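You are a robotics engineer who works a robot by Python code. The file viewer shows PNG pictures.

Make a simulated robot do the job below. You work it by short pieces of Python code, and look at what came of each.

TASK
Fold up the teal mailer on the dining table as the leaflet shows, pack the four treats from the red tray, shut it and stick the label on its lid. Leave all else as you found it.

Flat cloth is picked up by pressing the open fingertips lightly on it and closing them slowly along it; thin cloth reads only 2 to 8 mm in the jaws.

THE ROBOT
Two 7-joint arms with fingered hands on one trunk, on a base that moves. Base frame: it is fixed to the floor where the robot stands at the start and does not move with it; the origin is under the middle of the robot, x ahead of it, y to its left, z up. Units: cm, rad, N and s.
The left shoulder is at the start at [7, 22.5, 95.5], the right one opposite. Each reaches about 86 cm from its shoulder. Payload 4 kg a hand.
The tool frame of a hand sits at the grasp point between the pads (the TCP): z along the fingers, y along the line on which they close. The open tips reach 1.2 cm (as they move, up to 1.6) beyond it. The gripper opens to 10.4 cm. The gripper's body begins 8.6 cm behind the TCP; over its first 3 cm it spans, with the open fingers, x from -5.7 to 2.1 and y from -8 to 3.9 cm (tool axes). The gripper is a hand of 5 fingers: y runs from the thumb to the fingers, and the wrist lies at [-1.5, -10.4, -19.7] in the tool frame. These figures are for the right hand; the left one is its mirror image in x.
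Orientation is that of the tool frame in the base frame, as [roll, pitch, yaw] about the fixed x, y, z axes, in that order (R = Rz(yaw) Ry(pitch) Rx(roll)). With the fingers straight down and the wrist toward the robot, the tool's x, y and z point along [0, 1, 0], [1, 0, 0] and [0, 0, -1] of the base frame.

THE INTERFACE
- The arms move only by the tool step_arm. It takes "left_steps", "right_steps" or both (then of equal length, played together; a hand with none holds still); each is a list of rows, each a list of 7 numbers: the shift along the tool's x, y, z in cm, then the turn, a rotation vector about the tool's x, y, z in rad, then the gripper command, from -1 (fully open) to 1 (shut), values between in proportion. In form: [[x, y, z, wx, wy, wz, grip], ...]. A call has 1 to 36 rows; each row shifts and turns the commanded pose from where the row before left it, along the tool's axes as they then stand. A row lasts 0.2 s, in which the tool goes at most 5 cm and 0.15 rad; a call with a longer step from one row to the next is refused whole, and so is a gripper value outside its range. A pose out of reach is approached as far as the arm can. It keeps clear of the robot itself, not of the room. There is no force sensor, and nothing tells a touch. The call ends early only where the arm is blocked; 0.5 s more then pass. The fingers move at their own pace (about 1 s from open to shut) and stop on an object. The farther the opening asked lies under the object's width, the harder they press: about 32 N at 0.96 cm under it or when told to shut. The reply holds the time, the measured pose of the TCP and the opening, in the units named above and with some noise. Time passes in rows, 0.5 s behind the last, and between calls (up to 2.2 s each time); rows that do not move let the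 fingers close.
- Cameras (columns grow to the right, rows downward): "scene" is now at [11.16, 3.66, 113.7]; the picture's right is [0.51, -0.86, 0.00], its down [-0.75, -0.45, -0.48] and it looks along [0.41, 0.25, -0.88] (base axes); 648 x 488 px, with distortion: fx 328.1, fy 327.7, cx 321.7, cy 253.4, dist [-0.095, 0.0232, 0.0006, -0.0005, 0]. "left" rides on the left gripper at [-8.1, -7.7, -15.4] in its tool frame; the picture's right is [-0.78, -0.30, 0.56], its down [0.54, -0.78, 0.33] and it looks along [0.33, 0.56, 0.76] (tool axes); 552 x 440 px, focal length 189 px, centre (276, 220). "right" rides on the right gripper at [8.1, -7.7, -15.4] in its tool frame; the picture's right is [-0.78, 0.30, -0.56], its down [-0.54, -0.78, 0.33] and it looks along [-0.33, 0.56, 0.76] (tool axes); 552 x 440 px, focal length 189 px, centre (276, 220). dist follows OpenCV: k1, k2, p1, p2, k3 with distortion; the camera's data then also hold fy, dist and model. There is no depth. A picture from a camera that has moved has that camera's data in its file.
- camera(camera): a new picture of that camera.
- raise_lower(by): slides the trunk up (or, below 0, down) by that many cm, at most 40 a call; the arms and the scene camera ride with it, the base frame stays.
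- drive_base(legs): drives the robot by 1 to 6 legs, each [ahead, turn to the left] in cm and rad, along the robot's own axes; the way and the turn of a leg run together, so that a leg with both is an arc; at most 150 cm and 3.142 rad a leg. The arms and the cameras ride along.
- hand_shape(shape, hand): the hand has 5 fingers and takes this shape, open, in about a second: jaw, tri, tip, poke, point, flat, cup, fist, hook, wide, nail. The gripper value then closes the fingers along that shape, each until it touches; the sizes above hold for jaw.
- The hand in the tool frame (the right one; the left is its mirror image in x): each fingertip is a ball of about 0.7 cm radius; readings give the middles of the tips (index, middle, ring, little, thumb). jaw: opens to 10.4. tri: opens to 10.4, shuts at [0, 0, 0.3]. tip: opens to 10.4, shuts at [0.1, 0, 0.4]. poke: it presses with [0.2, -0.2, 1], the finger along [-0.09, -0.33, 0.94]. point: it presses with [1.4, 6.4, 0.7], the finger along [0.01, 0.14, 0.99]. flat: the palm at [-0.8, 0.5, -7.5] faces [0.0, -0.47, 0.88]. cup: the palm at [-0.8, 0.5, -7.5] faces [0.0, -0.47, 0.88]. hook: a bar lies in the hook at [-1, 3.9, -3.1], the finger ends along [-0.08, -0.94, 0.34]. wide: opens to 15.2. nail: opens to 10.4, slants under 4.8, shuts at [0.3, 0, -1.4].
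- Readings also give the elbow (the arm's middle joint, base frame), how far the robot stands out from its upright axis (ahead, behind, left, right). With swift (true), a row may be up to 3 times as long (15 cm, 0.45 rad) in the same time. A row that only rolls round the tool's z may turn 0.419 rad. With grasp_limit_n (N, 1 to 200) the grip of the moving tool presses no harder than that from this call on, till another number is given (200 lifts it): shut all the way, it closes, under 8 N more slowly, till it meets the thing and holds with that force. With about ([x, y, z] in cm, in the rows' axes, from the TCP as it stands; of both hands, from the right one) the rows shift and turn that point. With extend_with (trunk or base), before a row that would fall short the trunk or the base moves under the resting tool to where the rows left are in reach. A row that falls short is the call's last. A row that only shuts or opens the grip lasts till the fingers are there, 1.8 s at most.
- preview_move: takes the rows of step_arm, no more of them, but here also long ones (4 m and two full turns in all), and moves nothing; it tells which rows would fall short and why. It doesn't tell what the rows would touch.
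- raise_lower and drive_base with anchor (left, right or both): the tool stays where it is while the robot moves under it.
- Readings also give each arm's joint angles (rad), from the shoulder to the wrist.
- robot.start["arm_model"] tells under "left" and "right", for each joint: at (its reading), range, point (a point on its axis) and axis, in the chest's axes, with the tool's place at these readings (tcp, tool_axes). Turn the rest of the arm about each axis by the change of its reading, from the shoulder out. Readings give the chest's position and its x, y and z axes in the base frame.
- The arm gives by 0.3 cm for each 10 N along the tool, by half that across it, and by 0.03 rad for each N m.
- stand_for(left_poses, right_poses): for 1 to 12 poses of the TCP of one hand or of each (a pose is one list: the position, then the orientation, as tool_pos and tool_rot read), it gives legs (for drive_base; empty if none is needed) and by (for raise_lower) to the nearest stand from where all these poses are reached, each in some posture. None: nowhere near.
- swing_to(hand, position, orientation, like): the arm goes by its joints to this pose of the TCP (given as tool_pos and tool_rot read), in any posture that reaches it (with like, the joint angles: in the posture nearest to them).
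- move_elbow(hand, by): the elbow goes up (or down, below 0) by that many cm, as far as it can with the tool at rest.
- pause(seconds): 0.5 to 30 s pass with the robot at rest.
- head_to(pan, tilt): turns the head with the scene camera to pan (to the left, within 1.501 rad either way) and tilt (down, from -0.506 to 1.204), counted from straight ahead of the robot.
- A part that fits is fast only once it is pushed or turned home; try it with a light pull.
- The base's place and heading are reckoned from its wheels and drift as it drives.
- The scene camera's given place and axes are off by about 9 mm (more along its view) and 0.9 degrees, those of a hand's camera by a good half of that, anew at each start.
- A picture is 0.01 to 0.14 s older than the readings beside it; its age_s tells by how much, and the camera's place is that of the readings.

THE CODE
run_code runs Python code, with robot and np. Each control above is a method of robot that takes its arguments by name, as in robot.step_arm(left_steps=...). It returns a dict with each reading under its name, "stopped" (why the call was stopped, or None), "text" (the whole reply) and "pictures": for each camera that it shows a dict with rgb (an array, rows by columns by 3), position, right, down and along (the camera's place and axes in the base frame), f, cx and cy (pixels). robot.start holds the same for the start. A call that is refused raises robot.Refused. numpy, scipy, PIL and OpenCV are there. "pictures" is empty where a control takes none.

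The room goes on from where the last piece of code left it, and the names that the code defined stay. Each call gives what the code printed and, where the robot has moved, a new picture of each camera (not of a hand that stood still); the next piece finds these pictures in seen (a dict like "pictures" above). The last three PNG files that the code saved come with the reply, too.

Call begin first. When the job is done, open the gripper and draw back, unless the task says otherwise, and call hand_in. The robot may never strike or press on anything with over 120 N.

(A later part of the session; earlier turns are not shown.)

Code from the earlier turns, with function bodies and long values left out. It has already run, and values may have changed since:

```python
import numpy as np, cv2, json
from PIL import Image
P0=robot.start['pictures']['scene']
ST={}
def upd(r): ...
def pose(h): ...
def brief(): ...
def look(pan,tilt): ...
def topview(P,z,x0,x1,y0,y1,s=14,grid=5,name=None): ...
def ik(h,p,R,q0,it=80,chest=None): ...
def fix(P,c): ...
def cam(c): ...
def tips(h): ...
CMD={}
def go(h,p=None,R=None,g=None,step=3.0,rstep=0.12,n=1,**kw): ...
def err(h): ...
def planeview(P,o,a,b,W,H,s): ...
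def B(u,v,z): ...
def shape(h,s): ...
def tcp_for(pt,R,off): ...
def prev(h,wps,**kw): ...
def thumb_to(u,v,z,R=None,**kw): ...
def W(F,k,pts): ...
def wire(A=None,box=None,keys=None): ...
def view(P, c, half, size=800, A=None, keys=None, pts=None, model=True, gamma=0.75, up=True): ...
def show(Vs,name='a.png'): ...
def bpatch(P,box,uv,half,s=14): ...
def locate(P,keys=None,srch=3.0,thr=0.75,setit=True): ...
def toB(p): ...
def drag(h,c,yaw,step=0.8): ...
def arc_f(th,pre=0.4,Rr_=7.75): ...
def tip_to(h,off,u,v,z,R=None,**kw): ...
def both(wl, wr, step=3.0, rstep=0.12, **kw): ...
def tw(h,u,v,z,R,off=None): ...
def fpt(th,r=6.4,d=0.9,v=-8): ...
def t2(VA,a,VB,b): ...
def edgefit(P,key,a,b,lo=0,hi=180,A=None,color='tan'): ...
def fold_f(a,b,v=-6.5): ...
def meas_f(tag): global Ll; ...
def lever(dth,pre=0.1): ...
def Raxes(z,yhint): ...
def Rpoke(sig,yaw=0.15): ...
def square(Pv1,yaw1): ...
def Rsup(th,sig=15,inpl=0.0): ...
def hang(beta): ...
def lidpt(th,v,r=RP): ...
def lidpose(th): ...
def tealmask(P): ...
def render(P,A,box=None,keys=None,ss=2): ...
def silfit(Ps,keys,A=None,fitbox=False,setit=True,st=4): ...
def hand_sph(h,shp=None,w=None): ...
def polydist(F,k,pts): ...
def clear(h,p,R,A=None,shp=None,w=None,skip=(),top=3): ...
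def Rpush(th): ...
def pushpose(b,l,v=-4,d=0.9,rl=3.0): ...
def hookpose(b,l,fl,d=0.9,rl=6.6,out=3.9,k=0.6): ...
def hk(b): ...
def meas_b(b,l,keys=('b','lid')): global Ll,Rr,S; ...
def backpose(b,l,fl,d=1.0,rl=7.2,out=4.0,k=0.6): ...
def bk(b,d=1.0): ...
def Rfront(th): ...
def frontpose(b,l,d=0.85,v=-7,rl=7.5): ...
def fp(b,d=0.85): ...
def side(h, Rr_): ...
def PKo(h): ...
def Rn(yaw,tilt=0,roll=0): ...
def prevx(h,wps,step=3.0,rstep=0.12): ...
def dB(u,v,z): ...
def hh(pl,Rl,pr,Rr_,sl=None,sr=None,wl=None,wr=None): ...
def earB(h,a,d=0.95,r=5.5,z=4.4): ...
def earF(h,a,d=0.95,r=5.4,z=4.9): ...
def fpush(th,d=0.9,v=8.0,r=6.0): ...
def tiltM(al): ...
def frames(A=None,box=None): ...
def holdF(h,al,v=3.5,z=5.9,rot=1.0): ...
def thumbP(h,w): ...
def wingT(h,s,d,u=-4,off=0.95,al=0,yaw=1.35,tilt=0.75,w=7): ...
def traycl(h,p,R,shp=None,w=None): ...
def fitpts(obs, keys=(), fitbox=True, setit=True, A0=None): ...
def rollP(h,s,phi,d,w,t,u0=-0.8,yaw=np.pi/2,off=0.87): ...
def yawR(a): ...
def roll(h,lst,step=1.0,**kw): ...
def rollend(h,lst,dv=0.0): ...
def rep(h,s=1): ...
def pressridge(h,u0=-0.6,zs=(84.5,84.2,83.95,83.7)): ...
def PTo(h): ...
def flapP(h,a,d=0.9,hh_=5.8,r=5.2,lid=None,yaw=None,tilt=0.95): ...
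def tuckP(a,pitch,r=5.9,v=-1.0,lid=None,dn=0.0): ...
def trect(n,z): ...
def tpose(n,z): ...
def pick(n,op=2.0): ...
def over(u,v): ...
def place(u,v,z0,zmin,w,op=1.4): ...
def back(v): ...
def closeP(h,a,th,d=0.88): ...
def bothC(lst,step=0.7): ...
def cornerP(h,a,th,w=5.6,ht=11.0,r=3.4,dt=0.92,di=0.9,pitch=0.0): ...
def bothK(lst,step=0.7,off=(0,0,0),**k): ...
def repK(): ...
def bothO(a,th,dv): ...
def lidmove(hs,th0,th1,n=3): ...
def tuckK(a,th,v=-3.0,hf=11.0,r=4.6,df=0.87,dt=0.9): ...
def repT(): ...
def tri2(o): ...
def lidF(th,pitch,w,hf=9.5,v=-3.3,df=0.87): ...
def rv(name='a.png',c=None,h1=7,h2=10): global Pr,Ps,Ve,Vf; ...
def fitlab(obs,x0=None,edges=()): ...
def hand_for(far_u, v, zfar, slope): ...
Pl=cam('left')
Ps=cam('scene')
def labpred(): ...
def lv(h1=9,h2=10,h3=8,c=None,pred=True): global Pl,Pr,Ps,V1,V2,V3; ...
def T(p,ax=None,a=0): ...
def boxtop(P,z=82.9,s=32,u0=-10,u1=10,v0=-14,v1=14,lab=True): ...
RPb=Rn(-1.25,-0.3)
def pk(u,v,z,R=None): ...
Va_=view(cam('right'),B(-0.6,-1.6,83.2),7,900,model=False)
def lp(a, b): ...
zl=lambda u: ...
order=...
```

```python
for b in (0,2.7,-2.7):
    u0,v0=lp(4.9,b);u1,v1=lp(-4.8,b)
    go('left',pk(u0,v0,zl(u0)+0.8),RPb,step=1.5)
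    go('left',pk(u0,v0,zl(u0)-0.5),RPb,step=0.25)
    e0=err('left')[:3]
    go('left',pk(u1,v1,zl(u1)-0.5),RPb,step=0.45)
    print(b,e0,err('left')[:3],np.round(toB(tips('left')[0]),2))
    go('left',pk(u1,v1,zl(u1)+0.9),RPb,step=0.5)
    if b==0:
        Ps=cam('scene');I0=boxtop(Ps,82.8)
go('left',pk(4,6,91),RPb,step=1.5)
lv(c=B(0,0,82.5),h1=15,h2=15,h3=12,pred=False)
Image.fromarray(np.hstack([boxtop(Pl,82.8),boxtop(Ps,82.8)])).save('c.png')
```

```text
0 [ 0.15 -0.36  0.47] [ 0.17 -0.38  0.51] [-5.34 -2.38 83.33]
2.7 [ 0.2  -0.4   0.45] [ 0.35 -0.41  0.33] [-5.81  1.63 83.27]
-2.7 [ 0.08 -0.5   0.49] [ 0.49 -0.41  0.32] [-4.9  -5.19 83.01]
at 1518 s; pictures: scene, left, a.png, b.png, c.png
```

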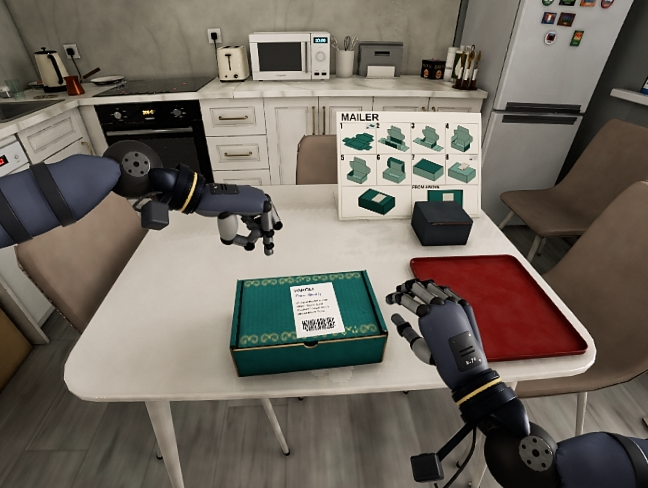

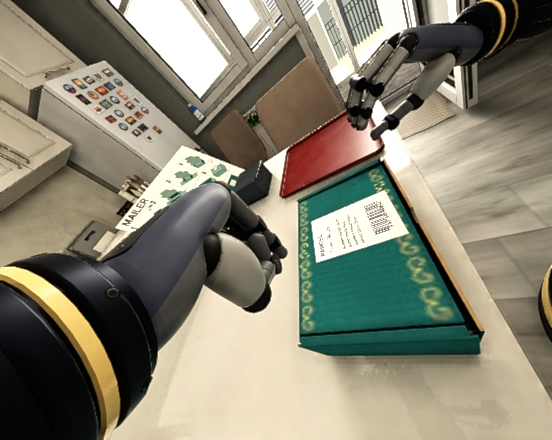

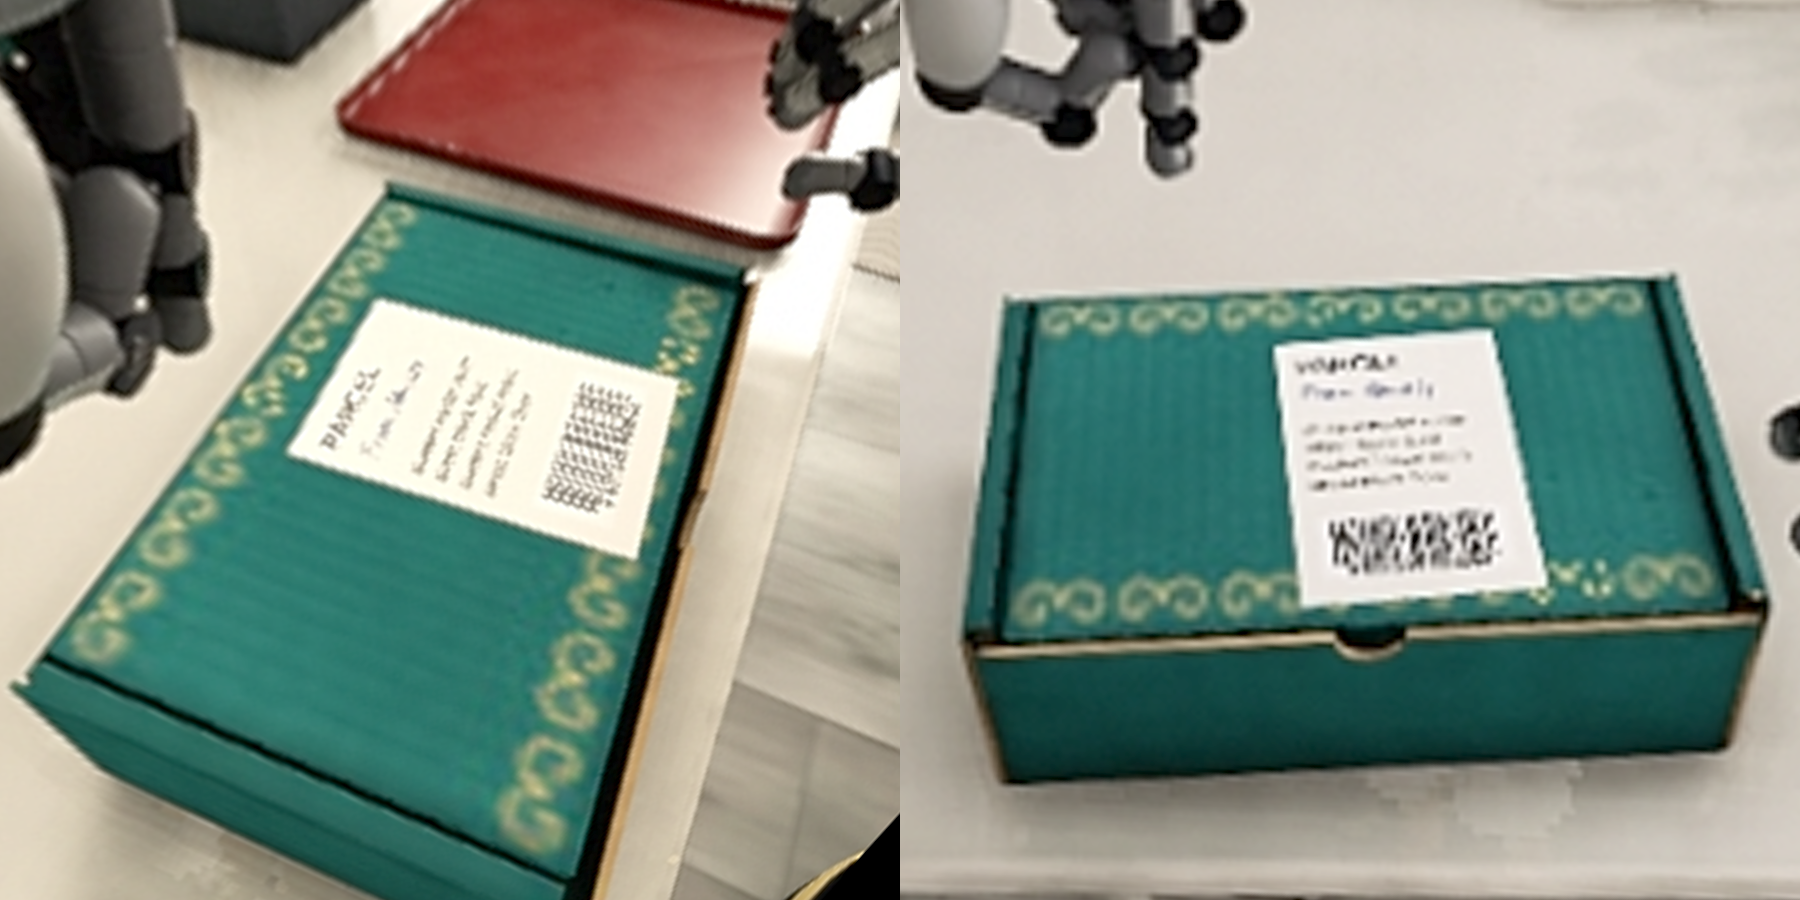

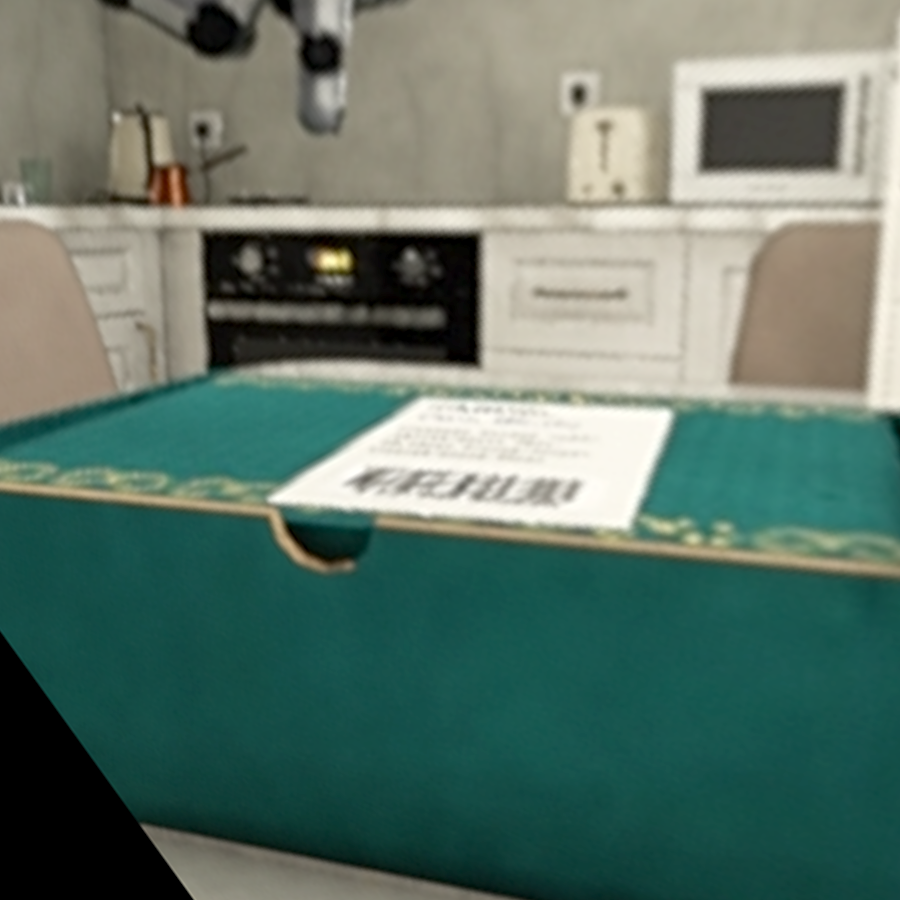

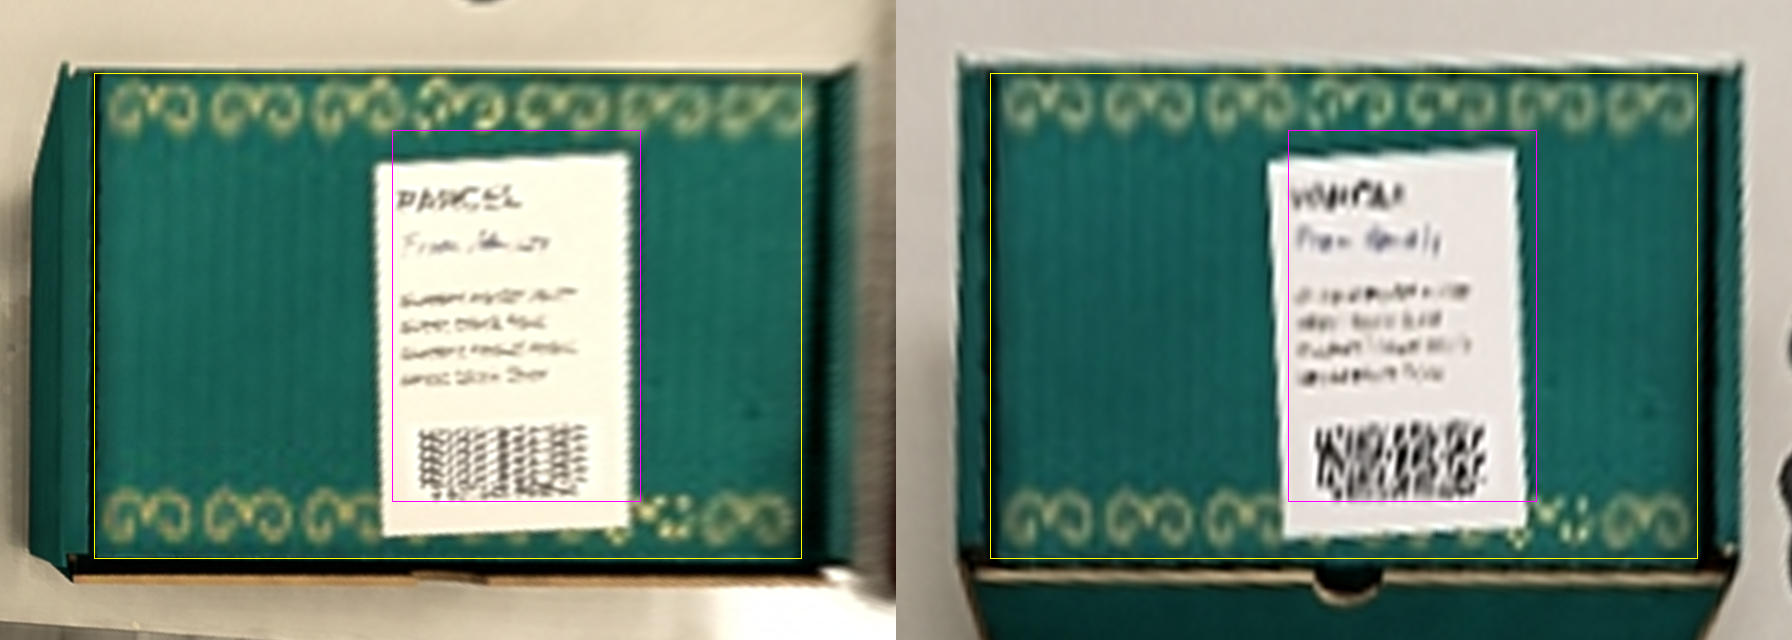

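```python
go('left',(22,24,97),Rn(-1.0,-0.35),-1.0,step=2.5,rstep=0.06)
shape('left','jaw')
go('left',(14,32,98),Rn(-0.8,-0.4),-1.0,step=2.5,rstep=0.06)
go('right',(20,-16,94),Rn(0.4,-0.9),step=2.5,rstep=0.06)
go('right',(17,-30,99),Rn(0.4,-0.6),-1.0,step=2.5,rstep=0.06)
upd(robot.pause(seconds=5));brief()
Ps=look(-0.15,0.6)
P0=fix(robot.start['pictures']['scene'],'scene')
I1=topview(P0,76,8,72,-52,28,s=11);I2=topview(Ps,76,8,72,-52,28,s=11)
Image.fromarray(np.hstack([I1,I2])).save('a.png')
show([view(Ps,B(0,0,81),16,900,model=False),view(Ps,(64,-20,84),22,900,model=False)],'b.png')
```

```text
STOP/SHORT None ['right hand out of reach, approached as far as the arm can: row 1 (row 1: joint 4 at its end (1 is at the shoulder); short by 1.0 cm and 0.035 rad)']
left [14.21 31.43 97.89] [2.746, -0.002, 0.768] w 10.4 jaw q [2.046, 1.592, -1.639, 2.164, 2.009, -0.887, -0.232] elb [-21.45, 59.84, 101.5]
right [17.5  -9.84 89.  ] [2.016, 0.002, 1.932] w 1.54 jaw q [0.709, 1.199, -1.246, 2.506, -0.857, -0.937, 1.787] elb [-13.61, -48.26, 90.58]
t 1523.1 stopped None chest [-30.0, 4.54, 100.9] base [-30.3, 4.36, 0.001]
Traceback (most recent call last):
  File "code230", line 5, in <module>
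    go('right',(20,-16,94),Rn(0.4,-0.9),step=2.5,rstep=0.06)
    ~~^^^^^^^^^^^^^^^^^^^^^^^^^^^^^^^^^^^^^^^^^^^^^^^^^^^^^^
  File "code18", line 34, in go
    return path(h,[(p,R,g,n)],step,rstep,**kw)
  File "code18", line 32, in path
    return run2(**{'L' if h=='left' else 'R':rows},**kw)
  File "code18", line 26, in run2
    raise Halt()
Halt
at 1523 s; pictures: scene, right, left
```

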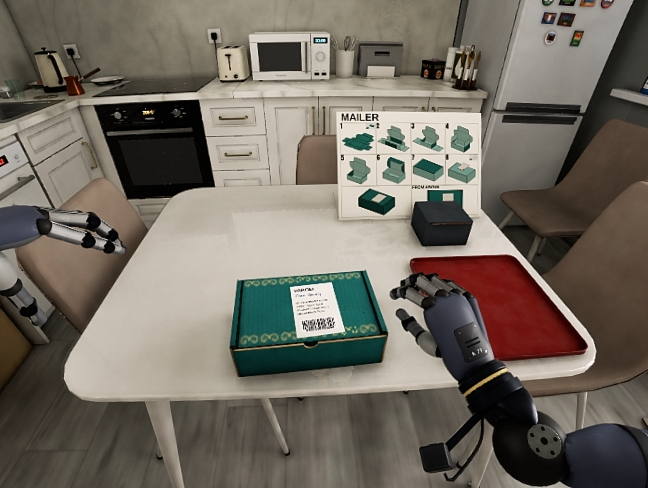

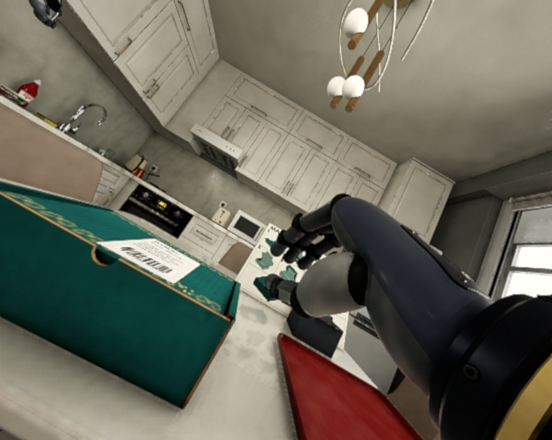

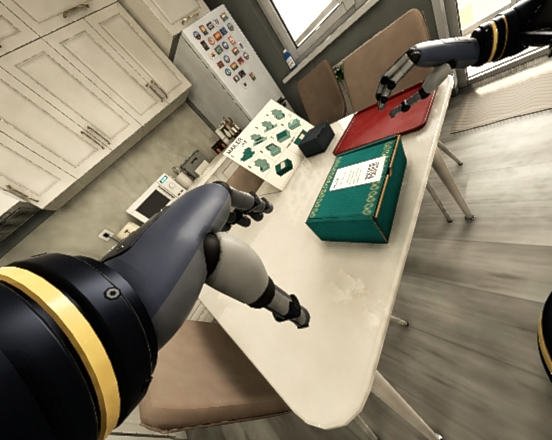

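```python
q=ST['right_joint angles']
for p,R in (((24,-13,93),Rn(0.4,-1.05)),((26,-28,99),Rn(0.4,-0.6))):
    q,e=ik('right',p,R,q);print(np.round(q,2),e)
go('right',(24,-13,93),Rn(0.4,-1.05),step=2,rstep=0.06)
go('right',(26,-28,99),Rn(0.4,-0.6),step=2.5,rstep=0.06)
go('right',None,None,-1.0)
upd(robot.pause(seconds=5));brief()
Ps=look(-0.15,0.6)
P0=fix(robot.start['pictures']['scene'],'scene')
I1=topview(P0,76,8,72,-52,28,s=11);I2=topview(Ps,76,8,72,-52,28,s=11)
Image.fromarray(np.hstack([I1,I2])).save('a.png')
show([view(Ps,B(0,0,81),16,900,model=False),view(Ps,(64,-20,84),22,900,model=False)],'b.png')
```

```text
[ 0.94  1.26 -1.16  2.35 -0.48 -0.66  1.75] 4.279939250151116e-05
[ 1.5   1.48 -1.22  2.01  1.45 -0.6   0.24] 3.7859121025388914e-06
left [14.21 31.43 97.89] [2.746, -0.002, 0.768] w 10.4 jaw q [2.046, 1.592, -1.639, 2.164, 2.009, -0.887, -0.232] elb [-21.47, 59.93, 101.29]
right [ 25.86 -27.93  98.8 ] [2.544, -0.004, 1.97] w 9.74 jaw q [1.47, 1.489, -1.189, 2.019, 1.445, -0.599, 0.251] elb [-18.61, -50.84, 101.03]
t 1537.5 stopped None chest [-30.0, 4.53, 100.9] base [-30.3, 4.36, 0.001]
at 1539 s; pictures: scene, right, a.png, b.png
```

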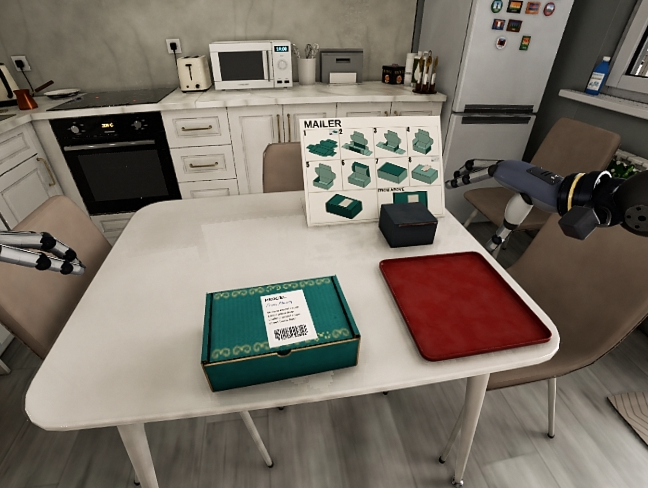

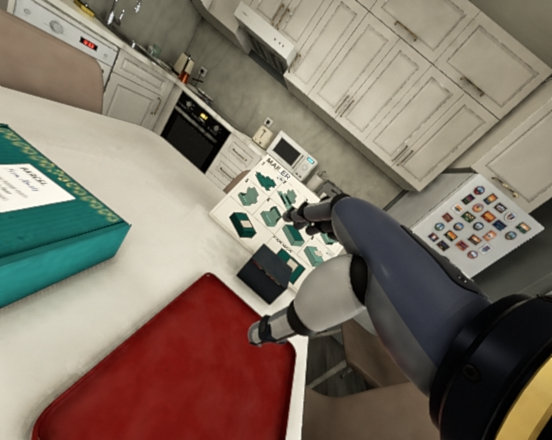

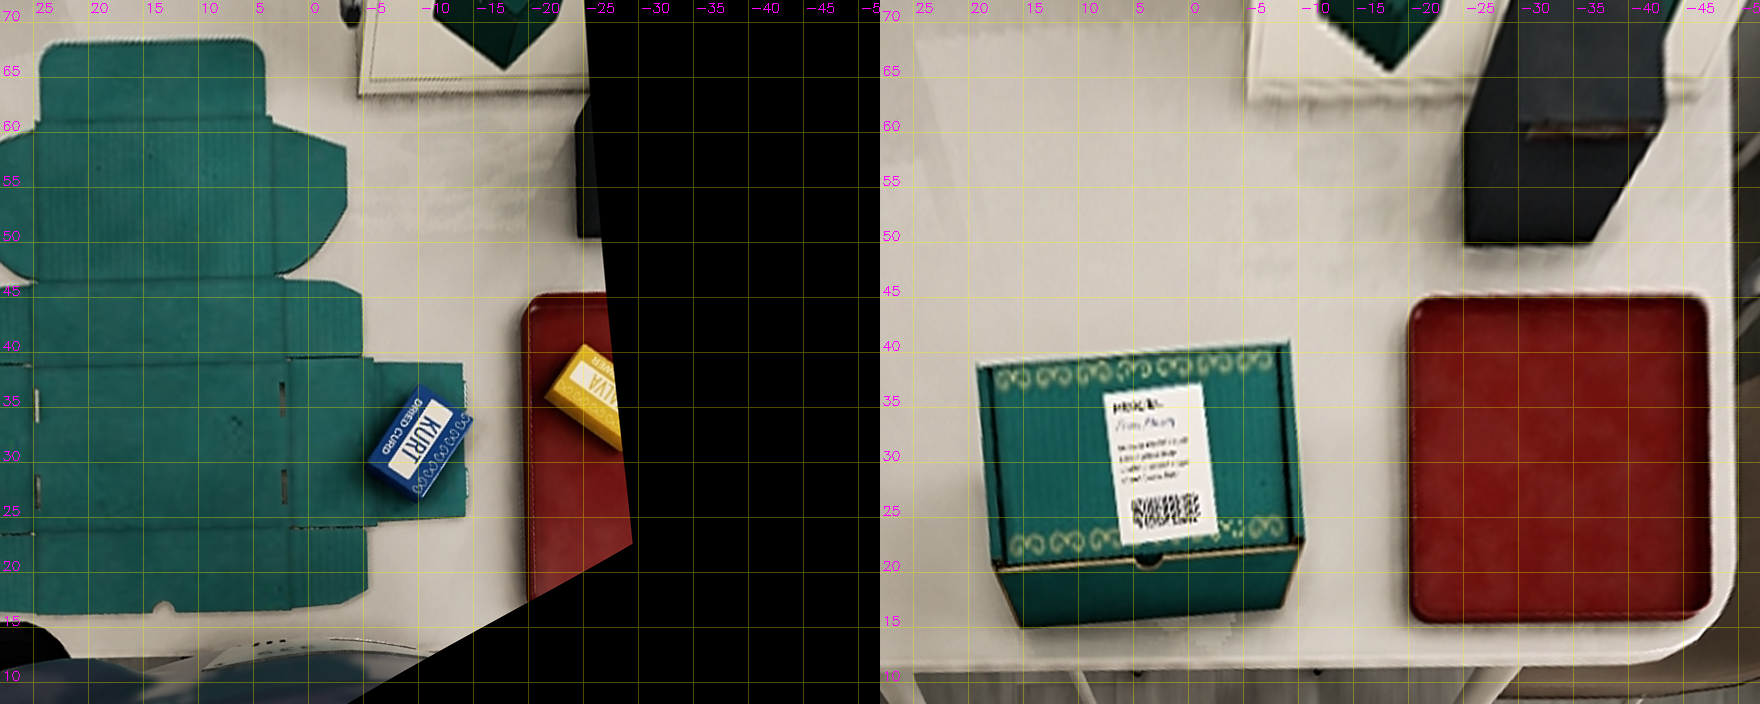

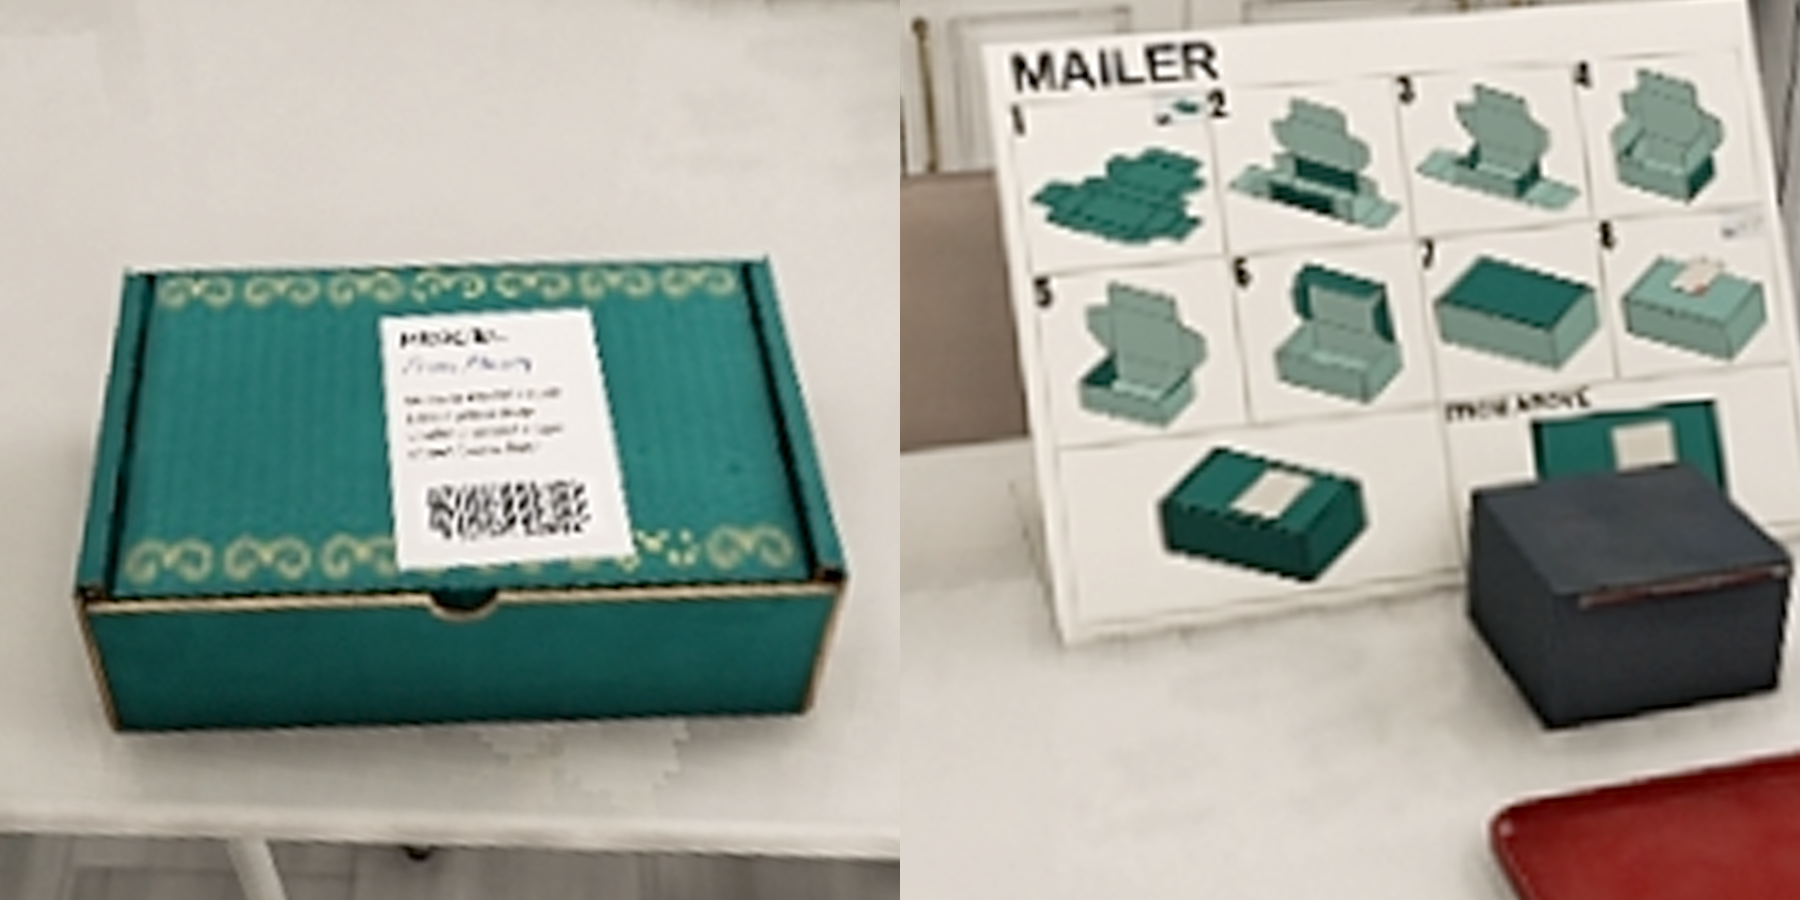

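Request:
hand_in()

```text
Handed in.
```

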